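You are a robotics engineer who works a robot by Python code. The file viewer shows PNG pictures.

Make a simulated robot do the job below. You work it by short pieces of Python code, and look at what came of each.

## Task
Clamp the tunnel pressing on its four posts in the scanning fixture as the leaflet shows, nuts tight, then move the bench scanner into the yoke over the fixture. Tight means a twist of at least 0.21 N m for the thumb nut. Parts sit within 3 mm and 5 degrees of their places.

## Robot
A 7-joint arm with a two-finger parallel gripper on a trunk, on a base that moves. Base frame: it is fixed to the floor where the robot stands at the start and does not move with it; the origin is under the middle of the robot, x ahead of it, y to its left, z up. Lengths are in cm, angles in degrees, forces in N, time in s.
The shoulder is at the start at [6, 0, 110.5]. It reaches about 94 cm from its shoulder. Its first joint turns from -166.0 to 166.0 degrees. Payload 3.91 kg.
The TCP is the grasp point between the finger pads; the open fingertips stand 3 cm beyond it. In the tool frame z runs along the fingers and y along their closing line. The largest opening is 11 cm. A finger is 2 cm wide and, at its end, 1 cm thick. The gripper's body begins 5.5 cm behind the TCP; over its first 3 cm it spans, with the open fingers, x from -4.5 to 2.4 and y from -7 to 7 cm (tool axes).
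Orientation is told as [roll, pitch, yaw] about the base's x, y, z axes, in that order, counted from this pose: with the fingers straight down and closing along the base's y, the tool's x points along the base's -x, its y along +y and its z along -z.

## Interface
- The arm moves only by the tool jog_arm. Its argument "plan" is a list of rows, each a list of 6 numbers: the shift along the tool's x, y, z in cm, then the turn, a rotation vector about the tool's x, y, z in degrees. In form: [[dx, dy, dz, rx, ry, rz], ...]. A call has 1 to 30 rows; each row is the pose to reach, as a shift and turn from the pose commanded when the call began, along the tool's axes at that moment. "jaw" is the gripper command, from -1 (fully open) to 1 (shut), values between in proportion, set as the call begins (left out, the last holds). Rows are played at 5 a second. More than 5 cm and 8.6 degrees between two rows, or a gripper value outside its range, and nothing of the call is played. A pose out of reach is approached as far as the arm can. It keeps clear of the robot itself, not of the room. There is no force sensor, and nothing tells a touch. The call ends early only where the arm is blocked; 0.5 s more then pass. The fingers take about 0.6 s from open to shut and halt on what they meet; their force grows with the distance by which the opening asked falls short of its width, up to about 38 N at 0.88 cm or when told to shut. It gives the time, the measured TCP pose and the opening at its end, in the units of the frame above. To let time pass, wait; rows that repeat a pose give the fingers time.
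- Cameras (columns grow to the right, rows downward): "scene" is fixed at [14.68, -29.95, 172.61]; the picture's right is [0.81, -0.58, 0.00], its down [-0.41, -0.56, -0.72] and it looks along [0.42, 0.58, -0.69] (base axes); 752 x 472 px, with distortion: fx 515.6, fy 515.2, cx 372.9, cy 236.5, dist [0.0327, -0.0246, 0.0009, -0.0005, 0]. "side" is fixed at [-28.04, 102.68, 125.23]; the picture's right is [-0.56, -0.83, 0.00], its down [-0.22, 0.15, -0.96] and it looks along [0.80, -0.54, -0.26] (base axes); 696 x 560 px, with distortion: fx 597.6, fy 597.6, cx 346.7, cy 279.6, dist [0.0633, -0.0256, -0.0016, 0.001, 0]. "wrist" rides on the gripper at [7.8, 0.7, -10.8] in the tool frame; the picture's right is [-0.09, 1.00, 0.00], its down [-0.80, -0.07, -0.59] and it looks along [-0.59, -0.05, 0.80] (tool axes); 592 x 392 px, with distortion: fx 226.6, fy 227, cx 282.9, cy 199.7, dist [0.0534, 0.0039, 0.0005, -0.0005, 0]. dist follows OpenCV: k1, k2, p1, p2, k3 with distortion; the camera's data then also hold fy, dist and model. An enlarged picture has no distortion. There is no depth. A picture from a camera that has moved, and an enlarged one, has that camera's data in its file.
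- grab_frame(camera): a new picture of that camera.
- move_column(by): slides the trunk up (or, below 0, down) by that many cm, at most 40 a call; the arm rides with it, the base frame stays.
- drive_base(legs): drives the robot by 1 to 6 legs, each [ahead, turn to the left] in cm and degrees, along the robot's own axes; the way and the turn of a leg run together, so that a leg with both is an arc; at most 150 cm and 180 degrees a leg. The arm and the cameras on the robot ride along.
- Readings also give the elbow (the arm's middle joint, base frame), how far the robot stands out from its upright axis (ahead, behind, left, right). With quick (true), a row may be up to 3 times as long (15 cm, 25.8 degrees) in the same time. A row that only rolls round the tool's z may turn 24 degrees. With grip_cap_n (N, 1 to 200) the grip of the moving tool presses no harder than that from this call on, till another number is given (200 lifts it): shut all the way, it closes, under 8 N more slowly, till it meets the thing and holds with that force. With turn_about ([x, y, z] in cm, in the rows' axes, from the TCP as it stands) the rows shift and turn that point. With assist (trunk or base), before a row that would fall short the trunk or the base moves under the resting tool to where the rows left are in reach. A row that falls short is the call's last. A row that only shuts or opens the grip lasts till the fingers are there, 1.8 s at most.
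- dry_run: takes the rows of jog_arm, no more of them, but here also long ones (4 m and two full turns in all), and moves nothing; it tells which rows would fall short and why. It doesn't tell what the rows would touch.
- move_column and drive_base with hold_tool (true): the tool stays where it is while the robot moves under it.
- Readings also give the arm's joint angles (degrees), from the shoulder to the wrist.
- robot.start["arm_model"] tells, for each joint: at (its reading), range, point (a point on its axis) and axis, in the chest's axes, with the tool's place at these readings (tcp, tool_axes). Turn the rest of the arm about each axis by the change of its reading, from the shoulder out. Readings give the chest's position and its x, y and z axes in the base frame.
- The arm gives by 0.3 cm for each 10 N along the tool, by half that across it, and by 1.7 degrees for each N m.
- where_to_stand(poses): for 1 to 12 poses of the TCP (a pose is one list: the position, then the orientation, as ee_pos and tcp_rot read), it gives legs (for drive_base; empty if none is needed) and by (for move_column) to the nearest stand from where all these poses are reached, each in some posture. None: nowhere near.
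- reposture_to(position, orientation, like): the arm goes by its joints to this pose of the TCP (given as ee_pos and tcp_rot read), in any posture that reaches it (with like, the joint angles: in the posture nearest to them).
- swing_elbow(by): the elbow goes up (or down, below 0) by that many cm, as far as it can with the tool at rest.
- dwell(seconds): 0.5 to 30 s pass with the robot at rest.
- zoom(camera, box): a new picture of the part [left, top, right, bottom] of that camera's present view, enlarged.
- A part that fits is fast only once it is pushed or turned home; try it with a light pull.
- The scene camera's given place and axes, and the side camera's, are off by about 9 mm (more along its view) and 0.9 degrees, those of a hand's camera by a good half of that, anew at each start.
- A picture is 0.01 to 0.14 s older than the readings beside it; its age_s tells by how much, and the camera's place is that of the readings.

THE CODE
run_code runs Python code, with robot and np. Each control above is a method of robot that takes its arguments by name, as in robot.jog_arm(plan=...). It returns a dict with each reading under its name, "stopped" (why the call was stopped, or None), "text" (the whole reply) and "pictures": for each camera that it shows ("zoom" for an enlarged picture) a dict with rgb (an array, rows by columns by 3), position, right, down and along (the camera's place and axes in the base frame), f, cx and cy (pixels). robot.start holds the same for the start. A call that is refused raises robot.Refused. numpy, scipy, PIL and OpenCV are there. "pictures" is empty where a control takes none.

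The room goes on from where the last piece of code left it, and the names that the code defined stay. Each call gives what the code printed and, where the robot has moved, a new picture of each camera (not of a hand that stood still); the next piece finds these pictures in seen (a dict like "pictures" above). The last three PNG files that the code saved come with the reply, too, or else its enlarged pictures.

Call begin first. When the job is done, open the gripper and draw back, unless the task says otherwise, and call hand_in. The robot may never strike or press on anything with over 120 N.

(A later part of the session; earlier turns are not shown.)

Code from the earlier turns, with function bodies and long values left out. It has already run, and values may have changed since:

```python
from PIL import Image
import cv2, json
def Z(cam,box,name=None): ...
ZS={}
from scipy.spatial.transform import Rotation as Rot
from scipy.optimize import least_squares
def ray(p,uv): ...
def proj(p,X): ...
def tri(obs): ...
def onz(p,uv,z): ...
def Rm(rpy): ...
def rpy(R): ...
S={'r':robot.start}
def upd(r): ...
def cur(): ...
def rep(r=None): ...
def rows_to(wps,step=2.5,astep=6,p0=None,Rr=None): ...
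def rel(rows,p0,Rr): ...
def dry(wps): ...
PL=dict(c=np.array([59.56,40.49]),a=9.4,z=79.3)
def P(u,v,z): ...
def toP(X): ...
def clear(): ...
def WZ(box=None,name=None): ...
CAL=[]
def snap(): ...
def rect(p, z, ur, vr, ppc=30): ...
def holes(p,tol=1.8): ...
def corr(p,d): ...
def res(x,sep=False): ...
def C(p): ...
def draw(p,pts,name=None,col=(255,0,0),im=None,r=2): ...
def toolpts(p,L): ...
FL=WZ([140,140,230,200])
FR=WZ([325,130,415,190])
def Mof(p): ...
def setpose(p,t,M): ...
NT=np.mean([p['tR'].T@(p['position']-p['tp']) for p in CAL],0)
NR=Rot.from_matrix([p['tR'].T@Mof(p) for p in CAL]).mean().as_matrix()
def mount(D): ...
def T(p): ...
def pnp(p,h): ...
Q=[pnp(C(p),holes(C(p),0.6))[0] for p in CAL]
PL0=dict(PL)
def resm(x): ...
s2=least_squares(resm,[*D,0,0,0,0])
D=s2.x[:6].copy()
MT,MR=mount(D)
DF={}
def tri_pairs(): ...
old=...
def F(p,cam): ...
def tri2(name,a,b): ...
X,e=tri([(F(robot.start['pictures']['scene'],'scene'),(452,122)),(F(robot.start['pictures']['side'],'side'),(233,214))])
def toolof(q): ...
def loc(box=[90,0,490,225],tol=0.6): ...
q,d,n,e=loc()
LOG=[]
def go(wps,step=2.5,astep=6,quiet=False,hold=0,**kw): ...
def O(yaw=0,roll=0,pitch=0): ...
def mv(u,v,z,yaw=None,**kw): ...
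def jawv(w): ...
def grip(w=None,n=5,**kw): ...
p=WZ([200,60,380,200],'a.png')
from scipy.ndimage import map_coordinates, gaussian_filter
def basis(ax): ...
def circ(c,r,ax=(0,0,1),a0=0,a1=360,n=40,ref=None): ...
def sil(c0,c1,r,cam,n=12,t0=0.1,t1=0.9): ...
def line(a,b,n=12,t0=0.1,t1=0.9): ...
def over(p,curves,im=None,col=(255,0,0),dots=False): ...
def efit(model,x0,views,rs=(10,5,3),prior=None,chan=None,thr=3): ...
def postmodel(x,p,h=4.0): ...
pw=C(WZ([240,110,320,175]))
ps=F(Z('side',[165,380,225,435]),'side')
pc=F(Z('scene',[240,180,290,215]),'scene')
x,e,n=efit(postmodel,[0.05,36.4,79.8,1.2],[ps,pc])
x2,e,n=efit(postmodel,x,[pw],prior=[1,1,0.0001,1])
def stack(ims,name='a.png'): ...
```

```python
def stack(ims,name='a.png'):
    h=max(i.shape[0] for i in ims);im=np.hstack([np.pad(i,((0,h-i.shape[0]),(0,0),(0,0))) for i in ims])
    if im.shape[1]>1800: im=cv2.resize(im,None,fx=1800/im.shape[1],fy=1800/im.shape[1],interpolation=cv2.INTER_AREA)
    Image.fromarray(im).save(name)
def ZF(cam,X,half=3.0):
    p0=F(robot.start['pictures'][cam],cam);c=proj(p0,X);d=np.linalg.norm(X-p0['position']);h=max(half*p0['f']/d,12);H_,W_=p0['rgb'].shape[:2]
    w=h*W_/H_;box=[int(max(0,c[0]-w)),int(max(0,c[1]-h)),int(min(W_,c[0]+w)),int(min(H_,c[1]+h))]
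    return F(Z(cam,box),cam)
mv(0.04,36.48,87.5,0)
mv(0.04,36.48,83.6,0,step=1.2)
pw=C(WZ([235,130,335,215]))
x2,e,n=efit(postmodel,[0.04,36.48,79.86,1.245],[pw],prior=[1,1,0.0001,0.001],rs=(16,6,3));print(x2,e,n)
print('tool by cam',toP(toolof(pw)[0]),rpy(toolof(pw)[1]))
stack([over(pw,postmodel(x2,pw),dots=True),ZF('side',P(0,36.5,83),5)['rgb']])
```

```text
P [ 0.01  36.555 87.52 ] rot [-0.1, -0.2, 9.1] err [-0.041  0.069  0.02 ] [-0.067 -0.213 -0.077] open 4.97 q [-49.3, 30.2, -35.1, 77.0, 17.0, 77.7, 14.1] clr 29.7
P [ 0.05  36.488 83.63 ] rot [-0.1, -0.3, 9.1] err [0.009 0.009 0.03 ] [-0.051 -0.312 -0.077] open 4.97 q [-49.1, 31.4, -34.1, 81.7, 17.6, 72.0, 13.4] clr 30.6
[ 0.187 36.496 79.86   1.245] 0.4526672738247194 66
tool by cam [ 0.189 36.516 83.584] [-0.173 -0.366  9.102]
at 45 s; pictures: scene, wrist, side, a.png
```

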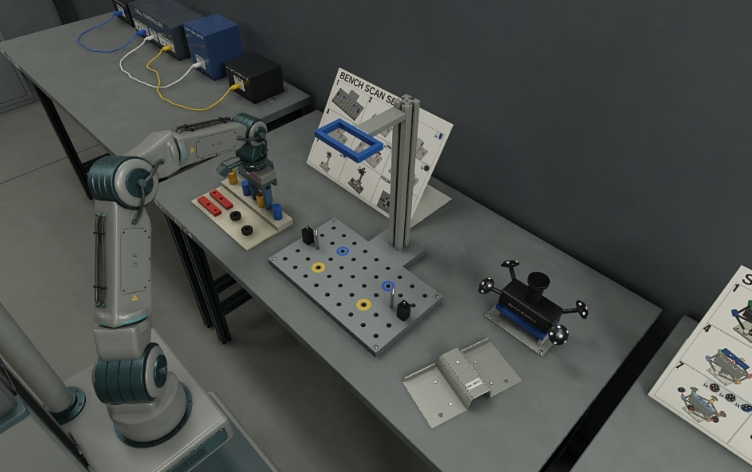

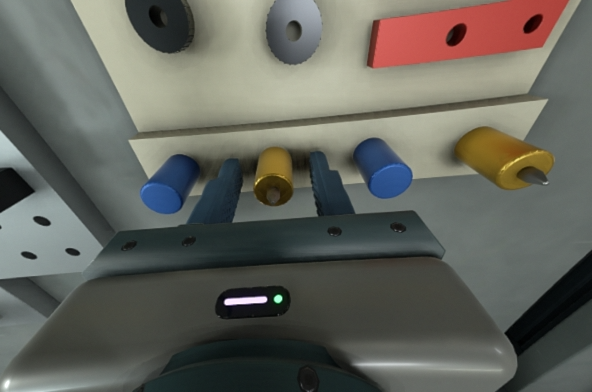

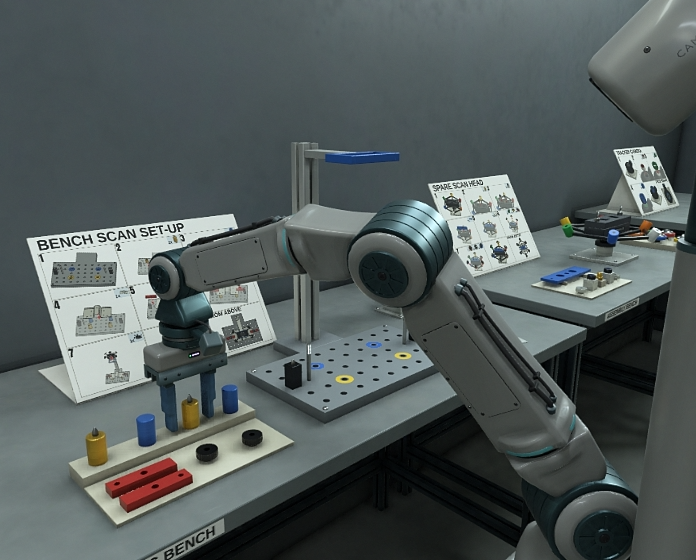

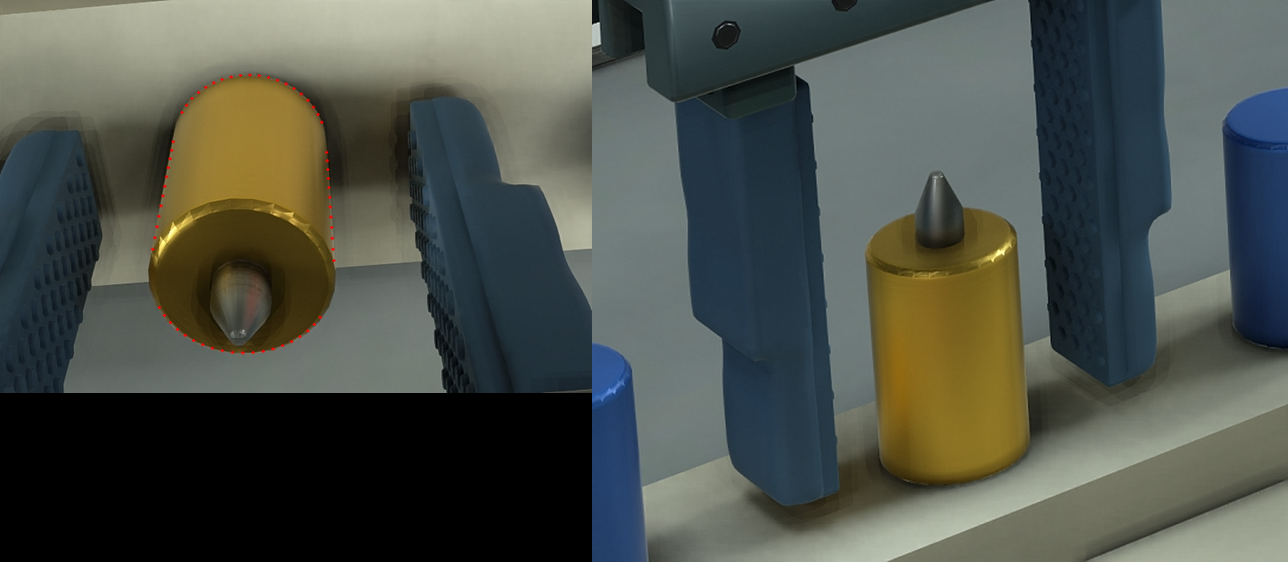

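```python
def rebase(ep,er): S['cmd']=(S['cmd'][0]+ep,Rot.from_rotvec(er,degrees=True).as_matrix()@S['cmd'][1])
rebase(np.zeros(3),np.array([-0.1,-0.27,-0.08]))
mv(0.04,36.48,83.6,0)
grip(n=6,grip_cap_n=30)
mv(0.04,36.48,84.6,step=0.4)
mv(0.04,36.48,88,step=1)
stack([WZ([235,130,335,215])['rgb'],ZF('side',P(0,36.5,84),5.5)['rgb']])
```

```text
P [ 0.06  36.486 83.64 ] rot [0.3, 0.0, 9.0] err [0.019 0.009 0.04 ] [ 0.296  0.047 -0.177] open 4.97 q [-48.8, 31.5, -33.9, 81.5, 18.0, 72.3, 13.1] clr 30.4
P [ 0.022 36.503 83.63 ] rot [0.3, 0.0, 9.0] err [-0.021  0.019  0.03 ] [ 0.296  0.047 -0.177] open 2.44 q [-48.9, 31.5, -33.9, 81.6, 18.0, 72.2, 13.2] clr 30.4
P [ 0.065 36.455 84.52 ] rot [0.3, 0.0, 9.0] err [ 0.029 -0.021 -0.08 ] [ 0.296  0.047 -0.177] open 2.44 q [-48.8, 31.0, -34.0, 80.6, 17.6, 73.6, 13.5] clr 30.1
P [ 0.129 36.475 87.93 ] rot [0.2, 0.0, 9.0] err [ 0.089  0.009 -0.07 ] [ 0.197  0.032 -0.177] open 2.44 q [-48.3, 30.0, -34.0, 76.2, 16.7, 78.6, 14.4] clr 29.2
at 50 s; pictures: scene, wrist, side, a.png
```

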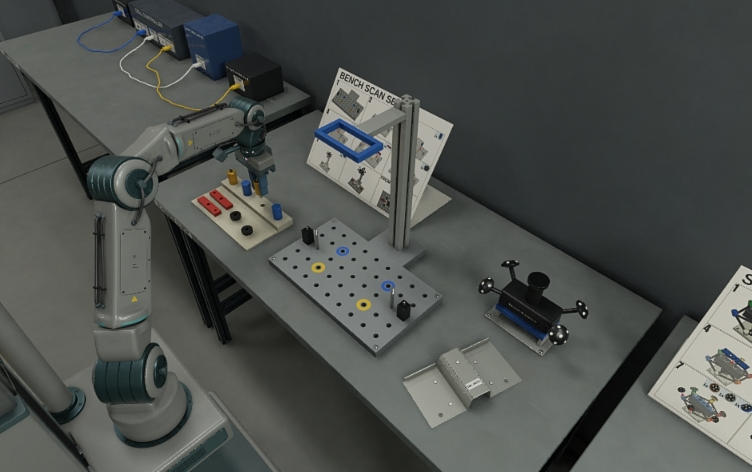

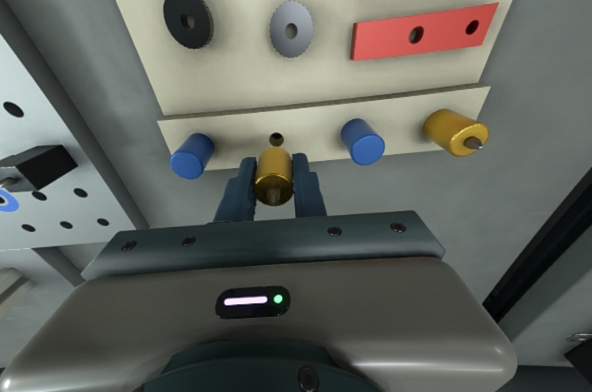

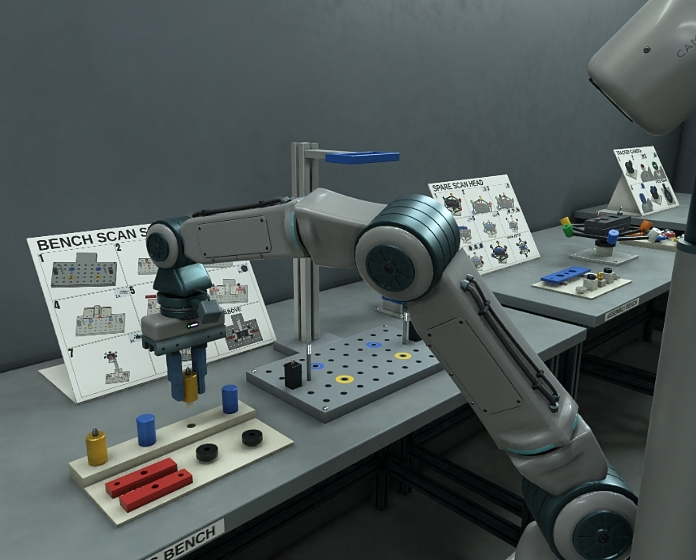

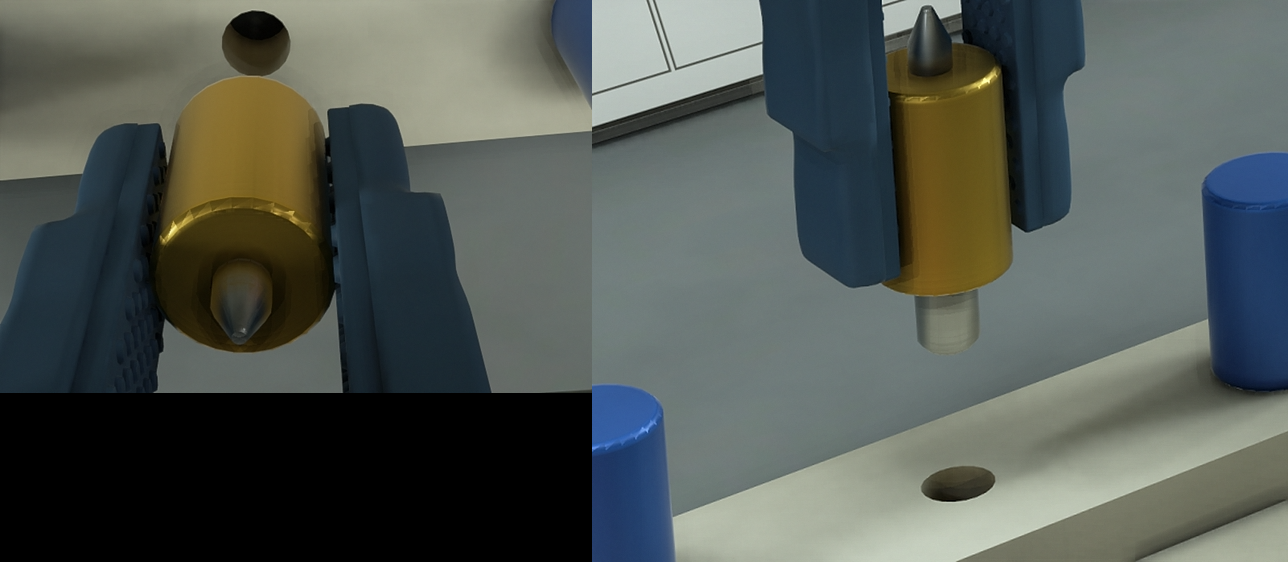

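```python
go([(P(0,36.5,90.5),O()),(P(-7,32,90.5),O()),(P(-7,10,89.5),O()),(P(-4,8,88),O()),(P(-4,8,86.0),O())],step=2.5,hold=1)
def postT(x,p):
    # post in the tool frame: bottom centre x,y,z ; tilts
    b=np.array(x[:3]);ax=np.array([x[3],x[4],-1.]);ax/=np.linalg.norm(ax);t=b+4*ax;cam=p['position'];r=1.245
    return sil(b,t,r,cam,t0=0.02,t1=0.25,n=6)+[circ(b,r,ax,a0=-75,a1=75,n=30,ref=cam),circ(t-0.05*ax,r-0.03,ax,a0=120,a1=240,n=24,ref=cam)]
def inhand(x0=[0,0,3.74,0,0]):
    p=T(WZ([235,130,335,215]))
    x,e,n=efit(postT,x0,[p],prior=[1,1,0.02,0.03,0.03],rs=(12,6,3));return x,p,e
xh,pz,e=inhand();print(xh,e)
q,d,n,e=loc();tp,tR=toolof(q);print(n,e,toP(tp),rpy(tR))
def tipof(xh,tp,tR,L=1.3):
    ax=np.array([xh[3],xh[4],-1.]);return toP(tp+tR@(xh[:3]-L*ax)),toP(tp+tR@xh[:3])
print(tipof(xh,tp,tR))
ps=ZF('side',P(-4,8,81),2.5);pc=ZF('scene',P(-4,8,81),2.5)
def spig(x,p):
    b=P(x[0],x[1],x[2]);t=b+[0,0,1.2];return sil(b,t,x[3],p['position'],t0=0.2,t1=0.75,n=10)
stack([over(pz,postT(xh,pz),dots=True),over(ps,[circ(P(-4,8,PL['z']),0.6)],dots=True),over(pc,[circ(P(-4,8,PL['z']),0.6)],dots=True)])
```

```text
P [-4.101  7.975 85.87 ] rot [0.3, 0.0, 9.0] err [-0.095 -0.041 -0.13 ] [ 0.296  0.047 -0.177] open 2.44 q [-33.1, 17.4, -46.4, 100.1, 13.7, 68.3, -17.4] clr 10.9
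[ 0.024 -0.019  3.739 -0.01  -0.002] 0.23234619695442588
15 0.06471757330837681 [-3.957  7.946 85.853] [ 0.131 -0.009  9.038]
(array([-3.993,  7.94 , 80.813]), array([-3.981,  7.935, 82.113]))
at 54 s; pictures: scene, wrist, side, a.png
```

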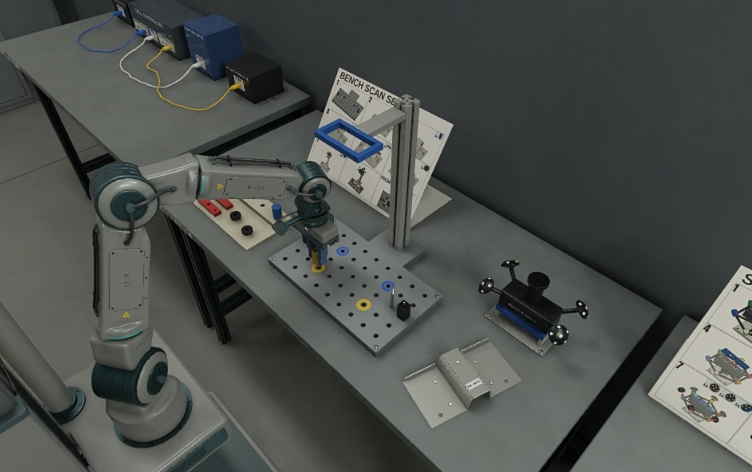

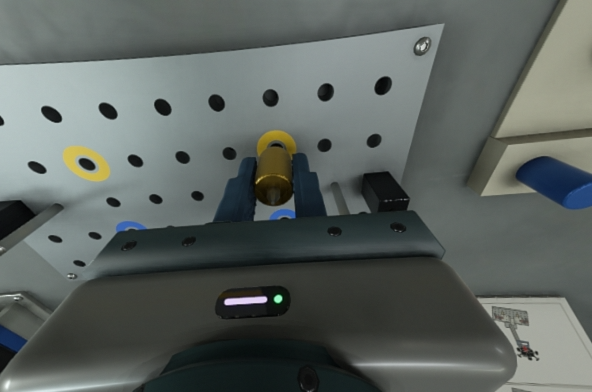

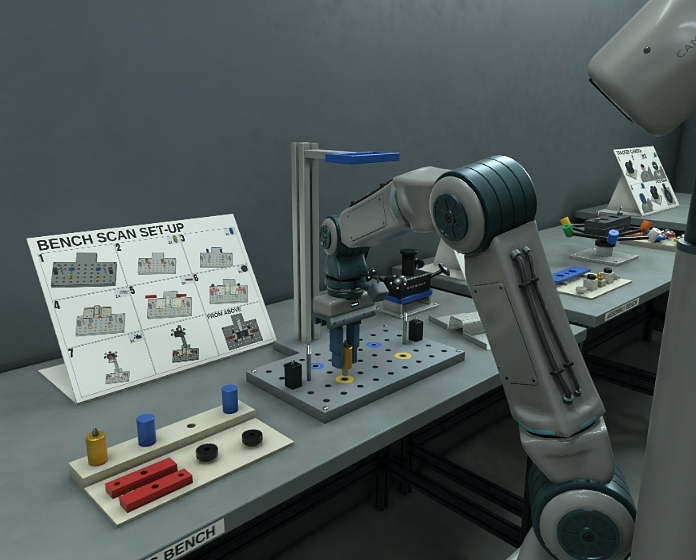

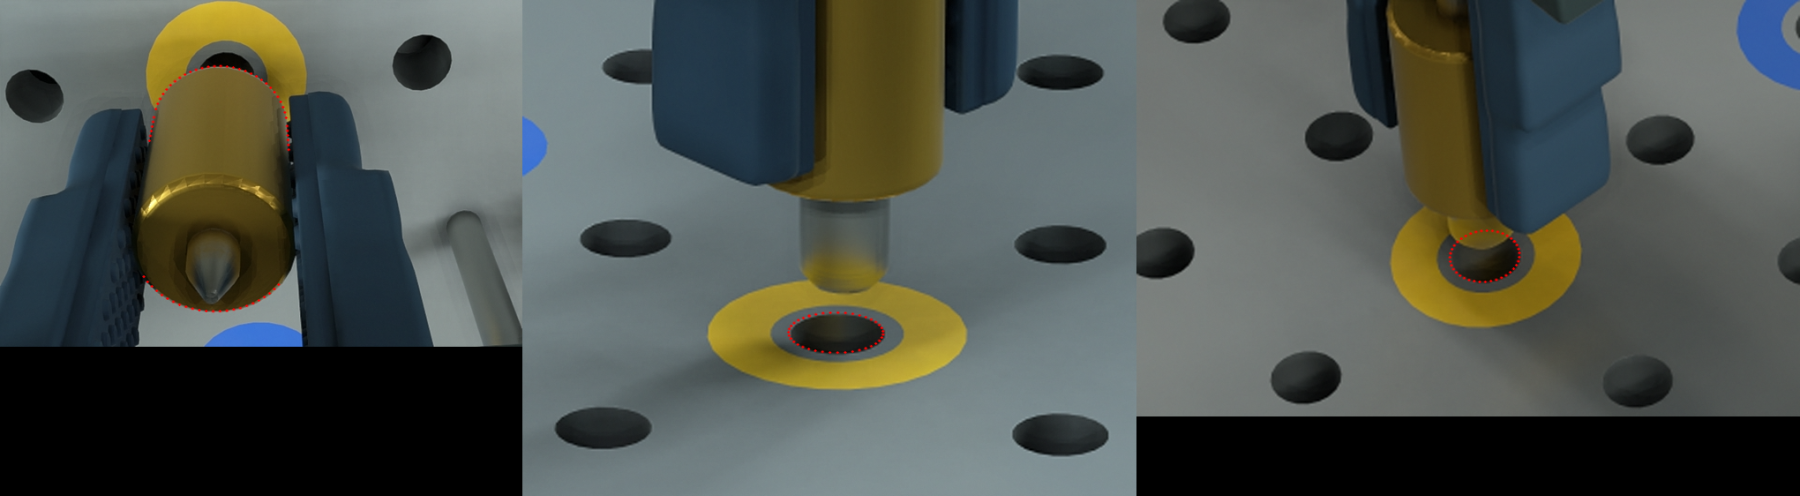

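```python
def lowpost(x,p):
    b=P(x[0],x[1],x[2]);cam=p['position']
    if abs(cam[1]-102)<3: return sil(b-[0,0,1.3],b,x[3],cam,t0=0.25,t1=0.6,n=12)+[circ(b,1.245,a0=-45,a1=75,n=20,ref=cam)]+[sil(b,b+[0,0,2],1.245,cam)[0]]
    return [circ(b,1.245,a0=-75,a1=10,n=20,ref=cam),sil(b,b+[0,0,2.5],1.245,cam)[1]]
x,e,n=efit(lowpost,[-4,7.94,82.11,0.55],[ps,pc],rs=(12,6,3));print(x,e,n)
stack([over(ps,lowpost(x,ps),dots=True),over(pc,lowpost(x,pc),dots=True)])
def ring(x,p): return [circ(P(x[0],x[1],PL['z']),x[2],a0=-100,a1=100,n=40,ref=p['position'])]
for p in (ps,pc): print(efit(ring,[-4,8,0.6],[p],rs=(6,3)))
```

```text
[-4.048  7.904 82.269  0.569] 0.3230797554948096 88
(array([-4.046,  8.013,  0.595]), np.float64(0.14502187830193536), 40)
(array([-3.993,  7.971,  0.593]), np.float64(0.24223315607046833), 40)
at 54 s; pictures: a.png
```

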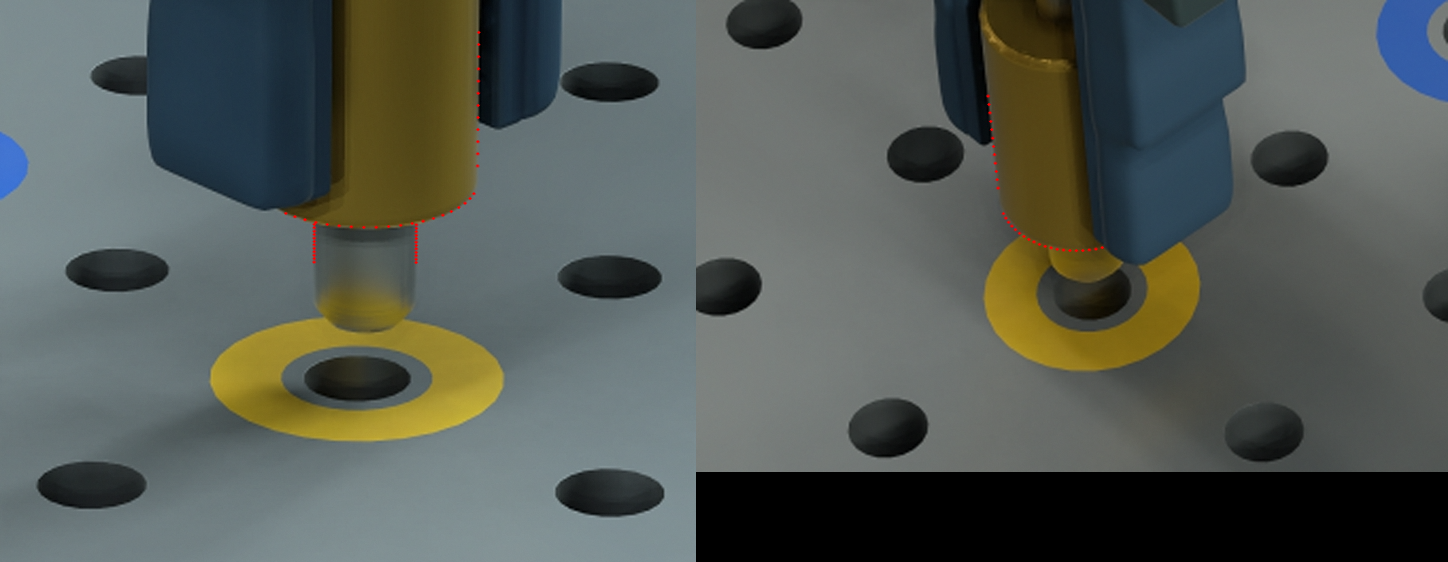

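```python
def seeP():
    q,d,n,e=loc();tp,tR=toolof(q);c=toP(S['cmd'][0]);t=toP(tp)
    print('   seen',t,rpy(tR),'minus cmd',t-c,'n',n,round(e,2));return tp,tR
for z in (85.3,84.7,84.2,83.8):
    mv(-3.96,8.07,z,step=0.3);seeP()
xh2,pz,e=inhand();print(xh2)
stack([pz['rgb'],ZF('side',P(-4,8,81),2.5)['rgb']])
```

```text
P [-3.92   8.088 85.24 ] rot [0.3, 0.0, 9.0] err [ 0.036  0.024 -0.06 ] [ 0.296  0.047 -0.177] open 2.44 q [-33.0, 17.8, -46.1, 100.8, 14.0, 67.3, -17.5] clr 11.4
   seen [-3.933  8.101 85.189] [0.145 0.033 9.071] minus cmd [ 0.027  0.031 -0.111] n 14 0.04
P [-3.831  8.013 84.67 ] rot [0.0, 0.0, 9.1] err [ 0.136 -0.036 -0.03 ] [ 0.     0.    -0.077] open 2.44 q [-32.8, 18.2, -46.0, 101.3, 14.2, 66.4, -17.7] clr 11.9
   seen [-3.887  8.038 84.591] [ 0.008 -0.004  9.059] minus cmd [ 0.073 -0.032 -0.109] n 13 0.04
P [-3.824  7.991 84.08 ] rot [0.0, -0.1, 9.1] err [ 0.146 -0.056 -0.12 ] [ 0.016 -0.099 -0.077] open 2.44 q [-32.7, 18.3, -45.8, 102.0, 14.3, 65.6, -17.8] clr 12.5
   seen [-3.934  8.04  84.111] [-0.035 -0.135  9.06 ] minus cmd [ 0.026 -0.03  -0.089] n 13 0.04
P [-3.798  8.027 83.7  ] rot [0.1, 0.0, 9.1] err [ 0.166 -0.016 -0.1  ] [ 0.099  0.016 -0.077] open 2.44 q [-32.4, 18.7, -45.6, 102.3, 14.7, 65.1, -18.2] clr 12.8
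   seen [-3.917  8.03  83.677] [ 0.082 -0.059  9.081] minus cmd [ 0.043 -0.04  -0.123] n 13 0.1
[ 0.018 -0.018  3.737 -0.004 -0.005]
at 57 s; pictures: scene, wrist, side, a.png
```

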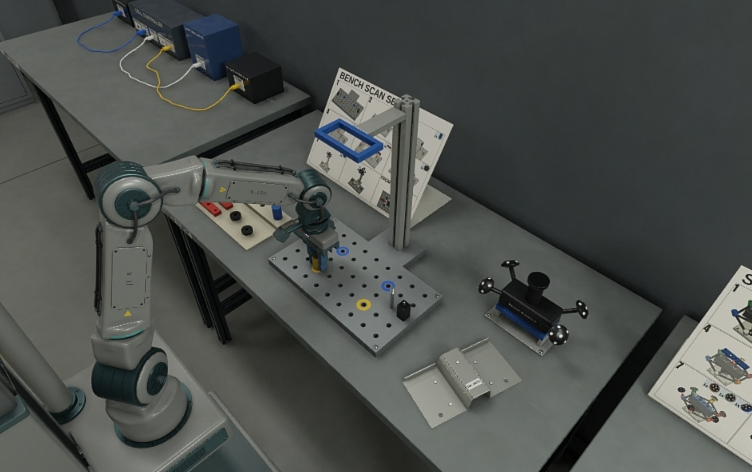

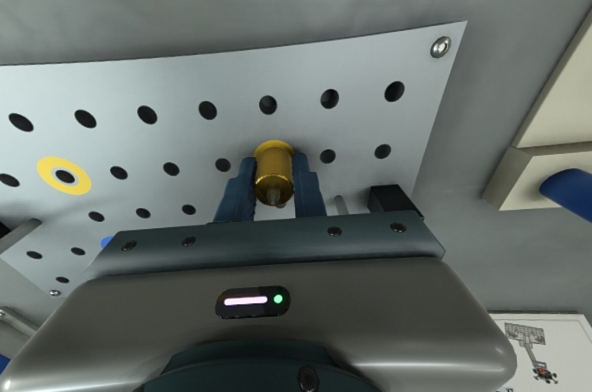

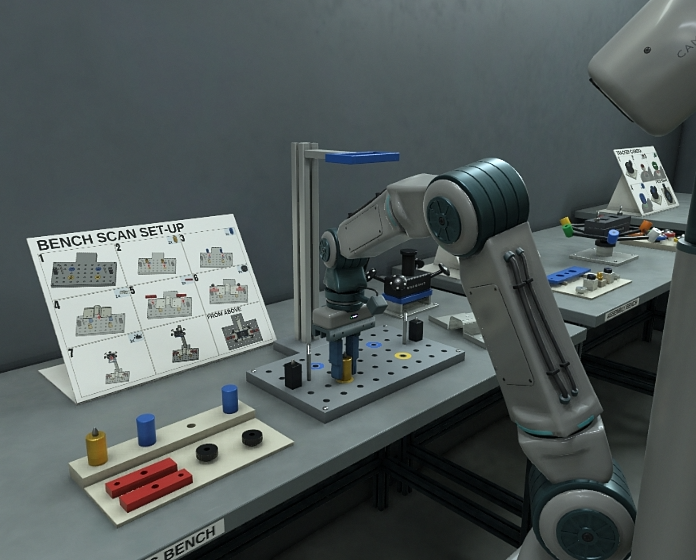

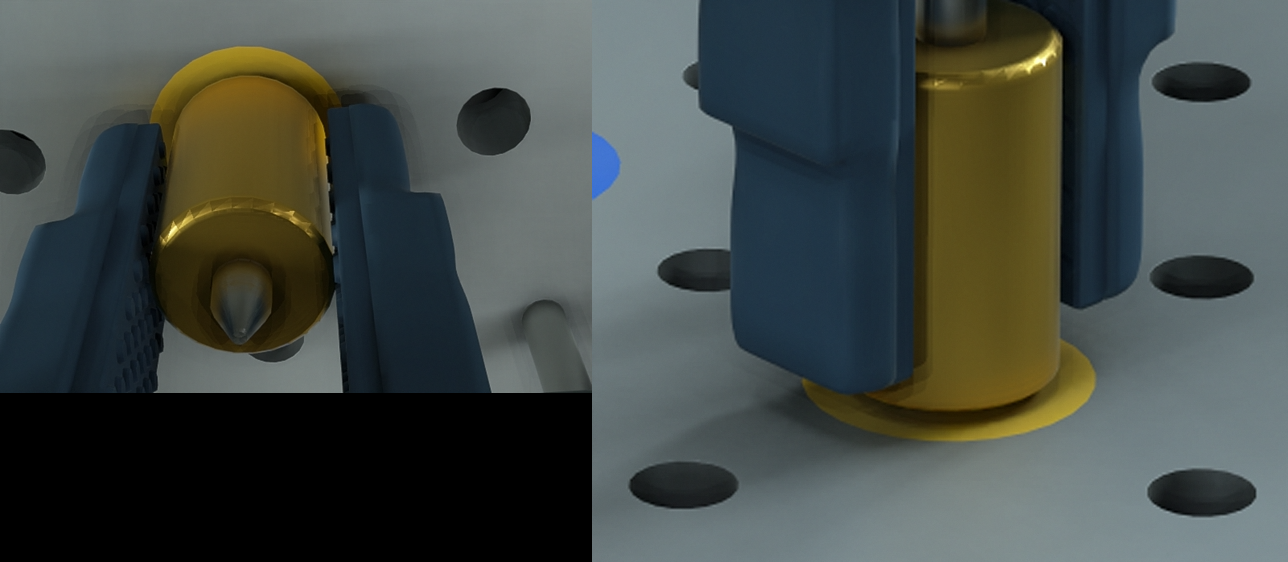

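```python
for z in (83.55,83.3,83.05):
    mv(-3.96,8.05,z,step=0.3);seeP()
xh2,pz,e=inhand();print(xh2)
stack([pz['rgb'],ZF('side',P(-4,8,81),2.5)['rgb']])
```

```text
P [-3.937  8.111 83.54 ] rot [0.1, 0.0, 9.1] err [ 0.013  0.064 -0.01 ] [ 0.099  0.016 -0.077] open 2.44 q [-32.3, 18.8, -45.5, 102.4, 14.8, 64.9, -18.3] clr 13.0
   seen [-3.896  8.027 83.517] [ 0.133 -0.06   9.084] minus cmd [ 0.064 -0.023 -0.033] n 12 0.05
P [-3.947  8.112 83.54 ] rot [0.1, 0.0, 9.1] err [0.003 0.064 0.24 ] [ 0.099  0.016 -0.077] open 2.44 q [-32.3, 18.9, -45.5, 102.4, 14.9, 64.9, -18.3] clr 13.0
   seen [-3.898  8.027 83.516] [ 0.113 -0.069  9.088] minus cmd [ 0.062 -0.023  0.216] n 12 0.05
P [-3.947  8.112 83.54 ] rot [0.1, -0.1, 9.1] err [0.003 0.064 0.49 ] [ 0.115 -0.083 -0.077] open 2.44 q [-32.2, 18.9, -45.4, 102.4, 14.9, 64.9, -18.4] clr 13.0
   seen [-3.896  8.029 83.514] [ 0.074 -0.065  9.073] minus cmd [ 0.064 -0.021  0.464] n 12 0.05
[ 0.016 -0.018  3.735 -0.003 -0.004]
at 59 s; pictures: scene, wrist, side, a.png
```

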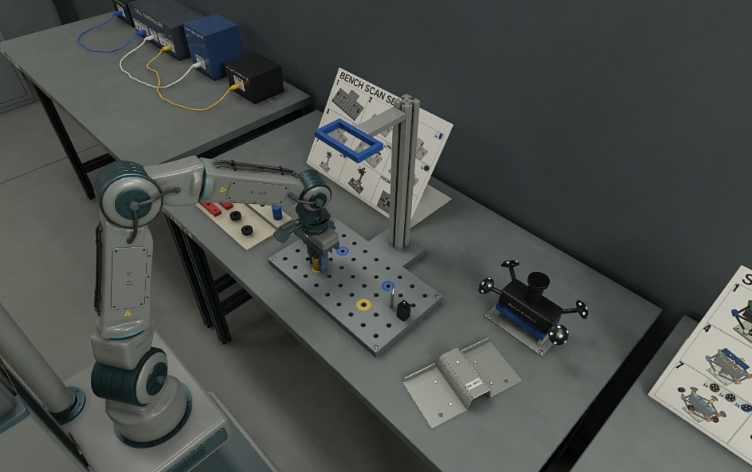

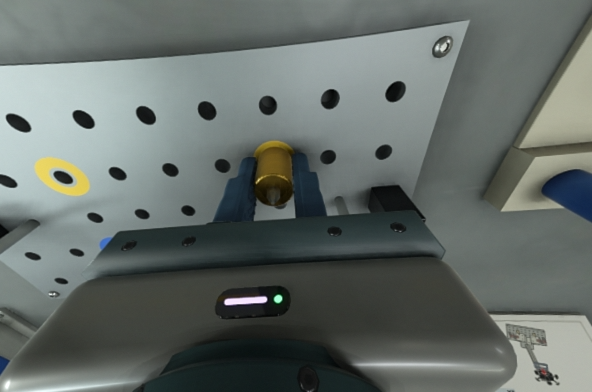

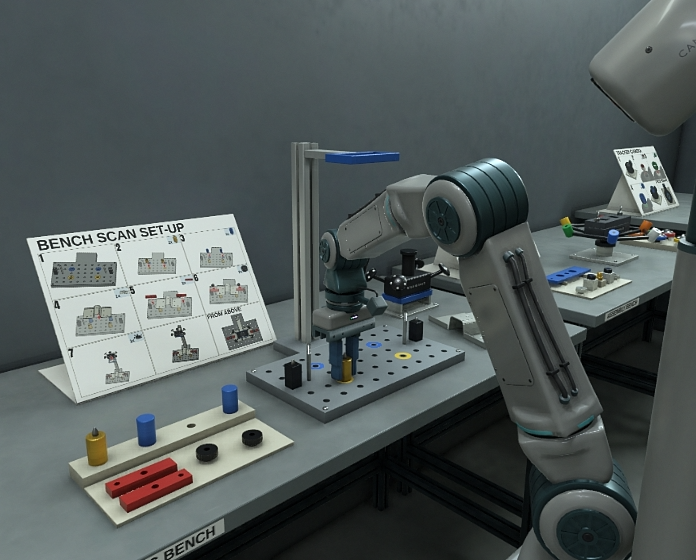

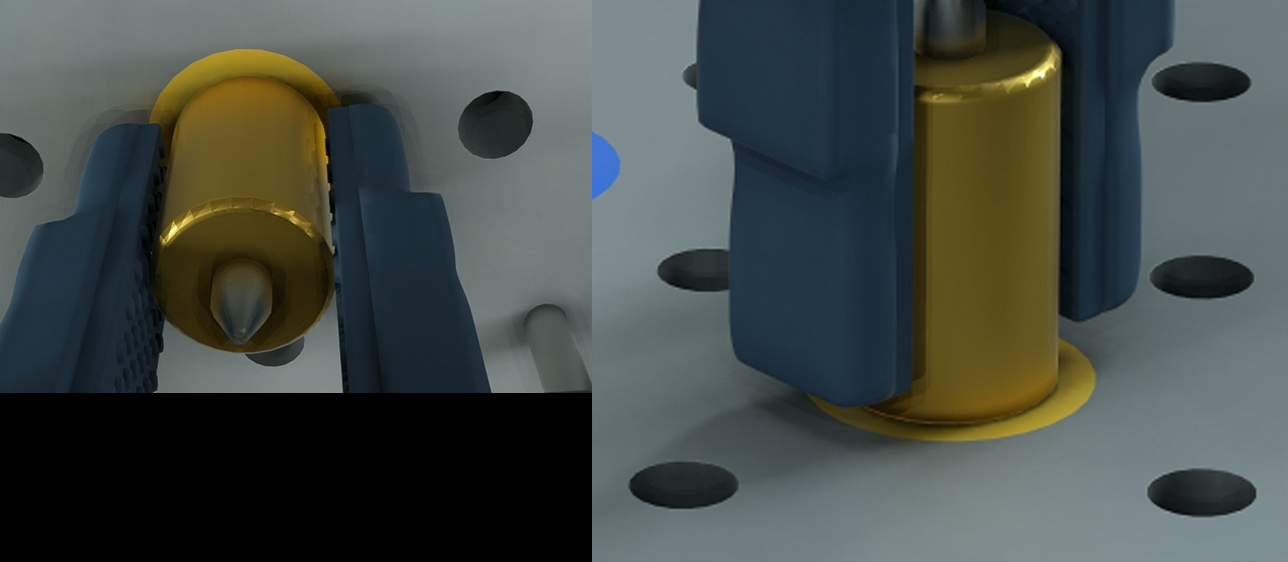

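```python
for z in (83.6,83.8,83.95,83.2):
    mv(-3.96,8.05,z,step=0.3);seeP()
```

```text
P [-3.937  8.111 83.55 ] rot [0.1, 0.0, 9.1] err [ 0.013  0.064 -0.05 ] [ 0.099  0.016 -0.077] open 2.44 q [-32.2, 18.8, -45.4, 102.4, 14.8, 65.0, -18.3] clr 13.0
   seen [-3.891  8.027 83.517] [0.118 0.012 9.075] minus cmd [ 0.069 -0.023 -0.083] n 12 0.05
P [-3.928  8.038 83.75 ] rot [0.0, -0.1, 9.1] err [ 0.033 -0.006 -0.05 ] [ 0.016 -0.099 -0.077] open 2.44 q [-32.4, 18.5, -45.5, 102.4, 14.5, 65.1, -18.0] clr 12.8
   seen [-3.931  8.038 83.716] [ 0.002 -0.072  9.033] minus cmd [ 0.029 -0.012 -0.084] n 13 0.06
P [-3.779  8.024 83.82 ] rot [0.1, 0.0, 9.1] err [ 0.183  0.004 -0.13 ] [ 0.099  0.016 -0.077] open 2.44 q [-32.3, 18.5, -45.4, 102.2, 14.5, 65.4, -18.0] clr 12.7
   seen [-3.924  8.029 83.838] [ 0.102 -0.003  9.063] minus cmd [ 0.036 -0.021 -0.112] n 13 0.05
P [-3.884  8.062 83.51 ] rot [0.1, -0.1, 9.1] err [0.073 0.024 0.31 ] [ 0.115 -0.083 -0.077] open 2.44 q [-32.1, 18.8, -45.2, 102.4, 14.8, 64.8, -18.3] clr 12.9
   seen [-3.895  8.029 83.515] [ 0.101 -0.06   9.09 ] minus cmd [ 0.065 -0.021  0.315] n 12 0.05
at 62 s; pictures: scene, wrist, side, 115_zoom.png, 117_zoom.png, 119_zoom.png
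```

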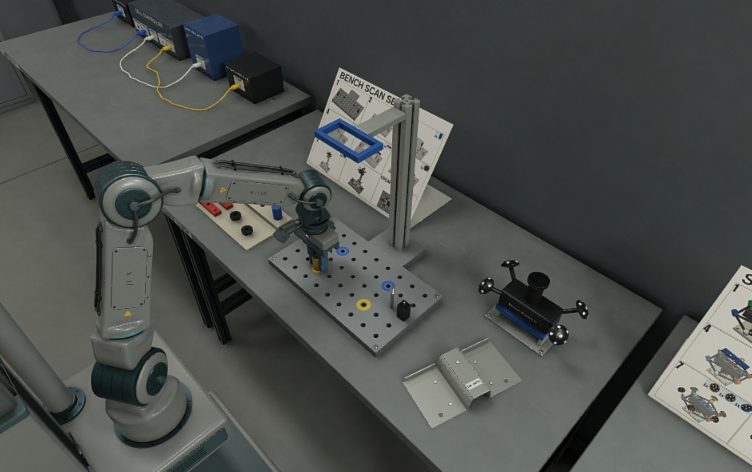

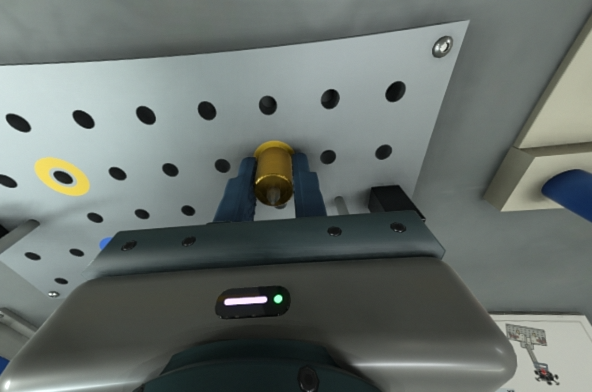

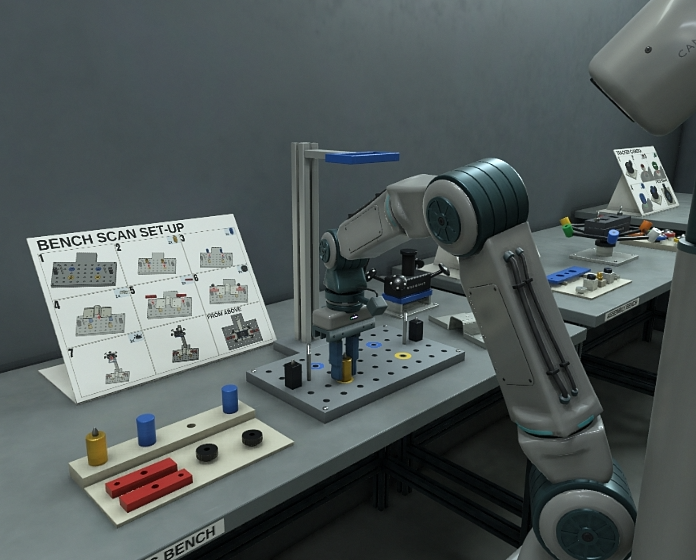

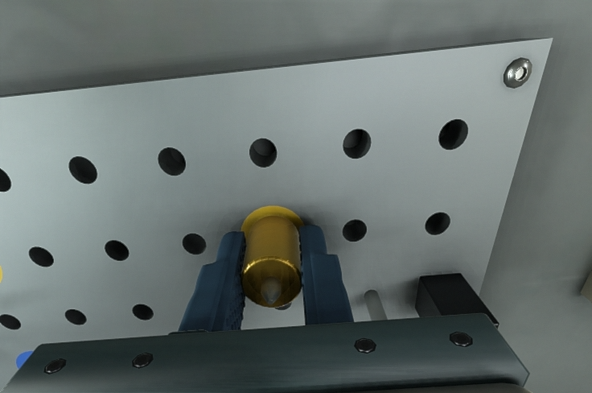

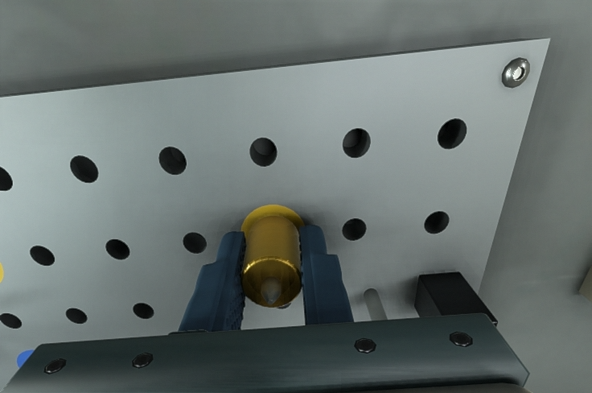

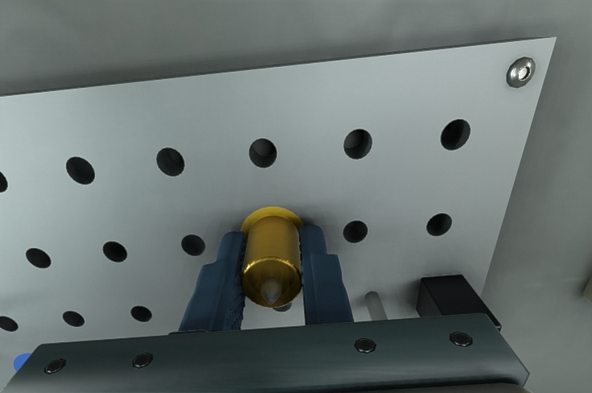

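```python
def release(w=4.6,up=89.5):
    u,v,z=toP(S['cmd'][0]); grip(w,n=4,quiet=True); mv(u,v,up,step=1.5)
mv(-3.96,8.05,83.55,quiet=True);release()
def fetch(v,u=0.03):
    c=toP(S['cmd'][0])
    go([(P(-7,c[1],90),O()),(P(-7,22,90),O()),(P(u,v,90),O())],step=3,jaw=jawv(5))
    pw=C(WZ([240,110,320,175]));ps=ZF('side',P(u,v,82),3)
    x2,e,n=efit(postmodel,[u,v,79.9,1.245],[pw],prior=[1,1,0.0001,0.001],rs=(16,6,3));print('post',x2,e,n,'tool',toP(toolof(pw)[0]))
    mv(u,v,87.5,0,quiet=True);mv(u,v,83.6,0,step=1.2)
    pw=C(WZ([235,130,335,215]))
    x2,e,n=efit(postmodel,[u,v,79.9,1.245],[pw],prior=[1,1,0.0001,0.001],rs=(16,6,3));d=x2[:2]-toP(toolof(pw)[0])[:2];print('post minus tool',d,e,n)
    stack([over(pw,postmodel(x2,pw),dots=True),ZF('side',P(u,v,83),5)['rgb']])
    return d
d=fetch(50.49)
```

```text
P [-3.718  8.025 89.44 ] rot [0.1, -0.1, 9.1] err [ 0.243  0.014 -0.06 ] [ 0.115 -0.083 -0.077] open 4.66 q [-32.6, 15.6, -45.6, 95.6, 11.7, 73.6, -15.5] clr 7.5
P [-0.037 50.623 89.95 ] rot [0.0, 0.0, 9.1] err [-0.087  0.12  -0.05 ] [ 0.     0.    -0.077] open 5.04 q [-50.9, 43.7, -30.4, 48.4, 20.5, 91.9, 28.4] clr 38.2
post [ 0.099 50.471 79.9    1.25 ] 0.4796896125744076 68 tool [-0.034 50.607 90.028]
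P [ 0.12  50.405 83.62 ] rot [0.1, 0.0, 9.1] err [ 0.103 -0.07   0.02 ] [ 0.099  0.016 -0.077] open 5.04 q [-53.6, 44.1, -31.8, 59.3, 21.8, 81.8, 26.0] clr 39.4
post minus tool [-0.047 -0.017] 0.6370992659145766 65
at 70 s; pictures: scene, wrist, side, a.png
```

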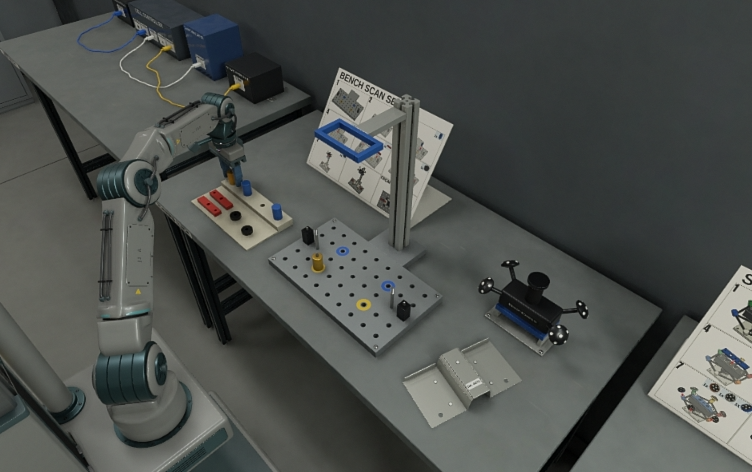

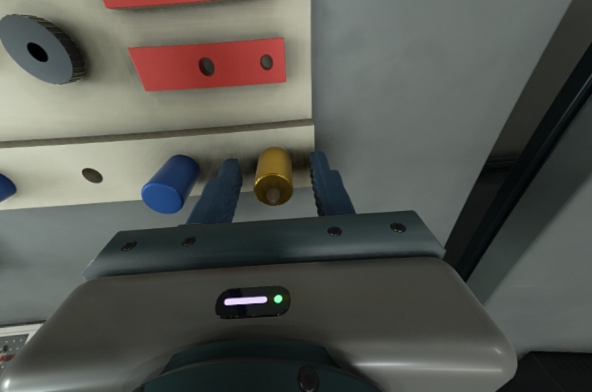

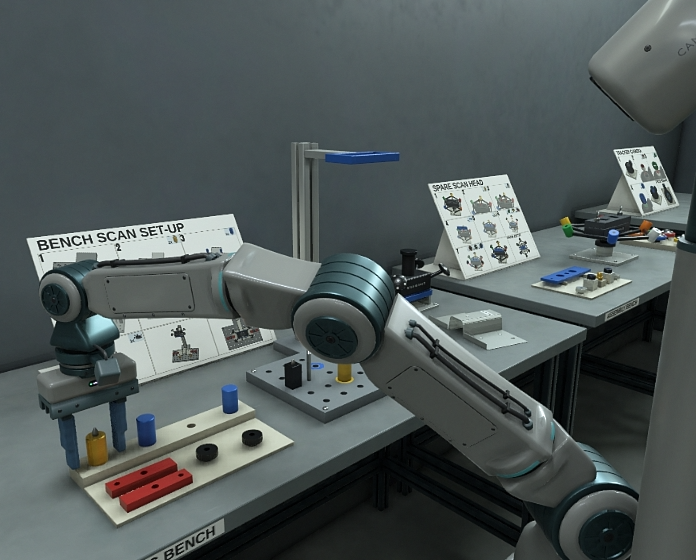

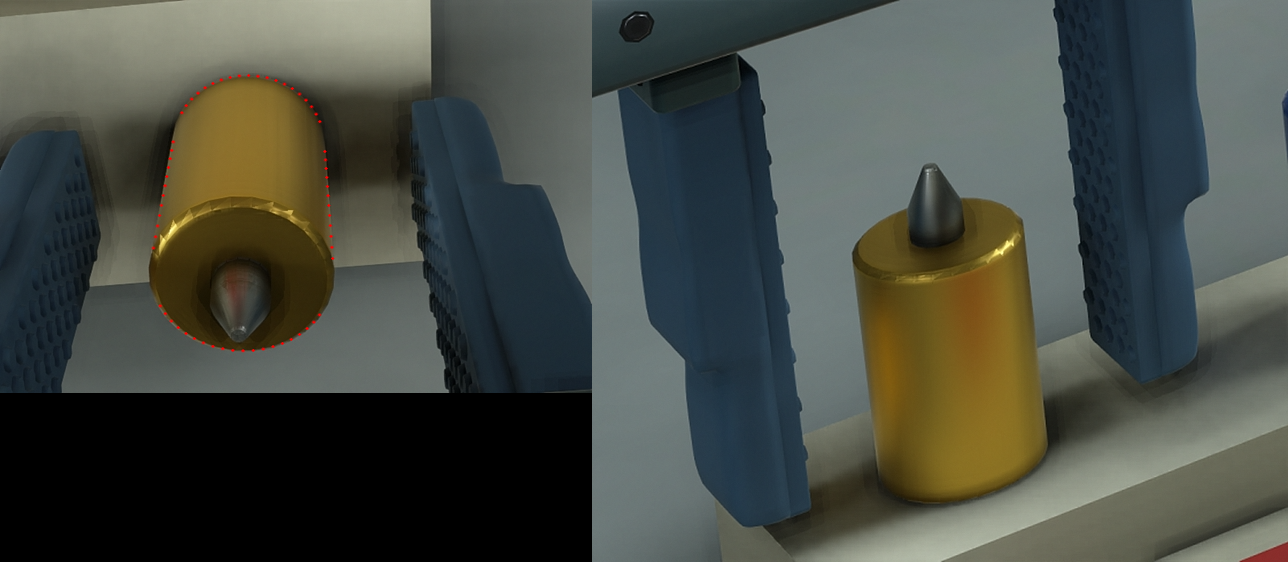

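```python
def lift():
    u,v,z=toP(S['cmd'][0]);grip(n=6,grip_cap_n=30);mv(u,v,84.8,step=0.4,quiet=True);mv(u,v,90.5,step=1.5)
def hover(u,v):
    global xh
    xh,pz,e=inhand([0.05,0,3.6,0,0]);print('inhand',xh,e)
    for i in range(3):
        tp,tR=seeP();tip=tipof(xh,tp,tR,0.8)[0];dd=np.array([u,v])-tip[:2];print('tip',tip,dd)
        if np.abs(dd).max()<0.035: break
        c=toP(S['cmd'][0]);mv(c[0]+dd[0]*0.8,c[1]+dd[1]*0.8,c[2]-0.2,step=0.3,quiet=True)
    ps=ZF('side',P(u,v,81),2.5);pc=ZF('scene',P(u,v,81),2.5)
    stack([over(pz,postT(xh,pz),dots=True)]+[over(p,[circ(P(u,v,PL['z']),0.6)]+sil(P(u,v,80),P(u,v,82),0.57,p['position']),dots=True) for p in (ps,pc)])
lift()
go([(P(-9,34,90.5),O()),(P(-9,-6,90),O()),(P(-4,-8,88),O()),(P(-4,-8,85.8),O())],step=2.5,hold=1)
hover(-4,-8)
```

```text
P [ 0.053 50.365 83.54 ] rot [0.1, 0.0, 9.1] err [ 0.043 -0.12  -0.06 ] [ 0.099  0.016 -0.077] open 2.46 q [-53.6, 44.0, -31.8, 59.5, 21.8, 81.7, 26.0] clr 39.4
P [ 0.13  50.464 90.41 ] rot [0.1, 0.0, 9.2] err [ 0.103 -0.01  -0.09 ] [0.099 0.016 0.023] open 2.46 q [-50.9, 43.9, -31.2, 47.5, 21.1, 92.8, 28.1] clr 37.9
P [-3.939 -8.208 85.61 ] rot [0.1, 0.0, 9.1] err [ 0.093 -0.196 -0.19 ] [ 0.099  0.016 -0.077] open 2.46 q [-14.1, 26.2, -51.5, 92.1, 21.4, 72.1, -41.4] clr 10.9
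inhand [ 0.051 -0.008  3.605  0.015  0.005] 0.23639045782476603
   seen [-3.905 -8.071 85.6  ] [ 0.109 -0.092  9.089] minus cmd [ 0.095 -0.071 -0.2  ] n 16 0.05
tip [-3.937 -8.074 81.195] [-0.063  0.074]
   seen [-3.974 -7.987 85.465] [ 0.104 -0.114  9.094] minus cmd [ 0.077 -0.046 -0.135] n 16 0.06
tip [-4.004 -7.991 81.06 ] [ 0.004 -0.009]
at 82 s; pictures: scene, wrist, side, a.png
```

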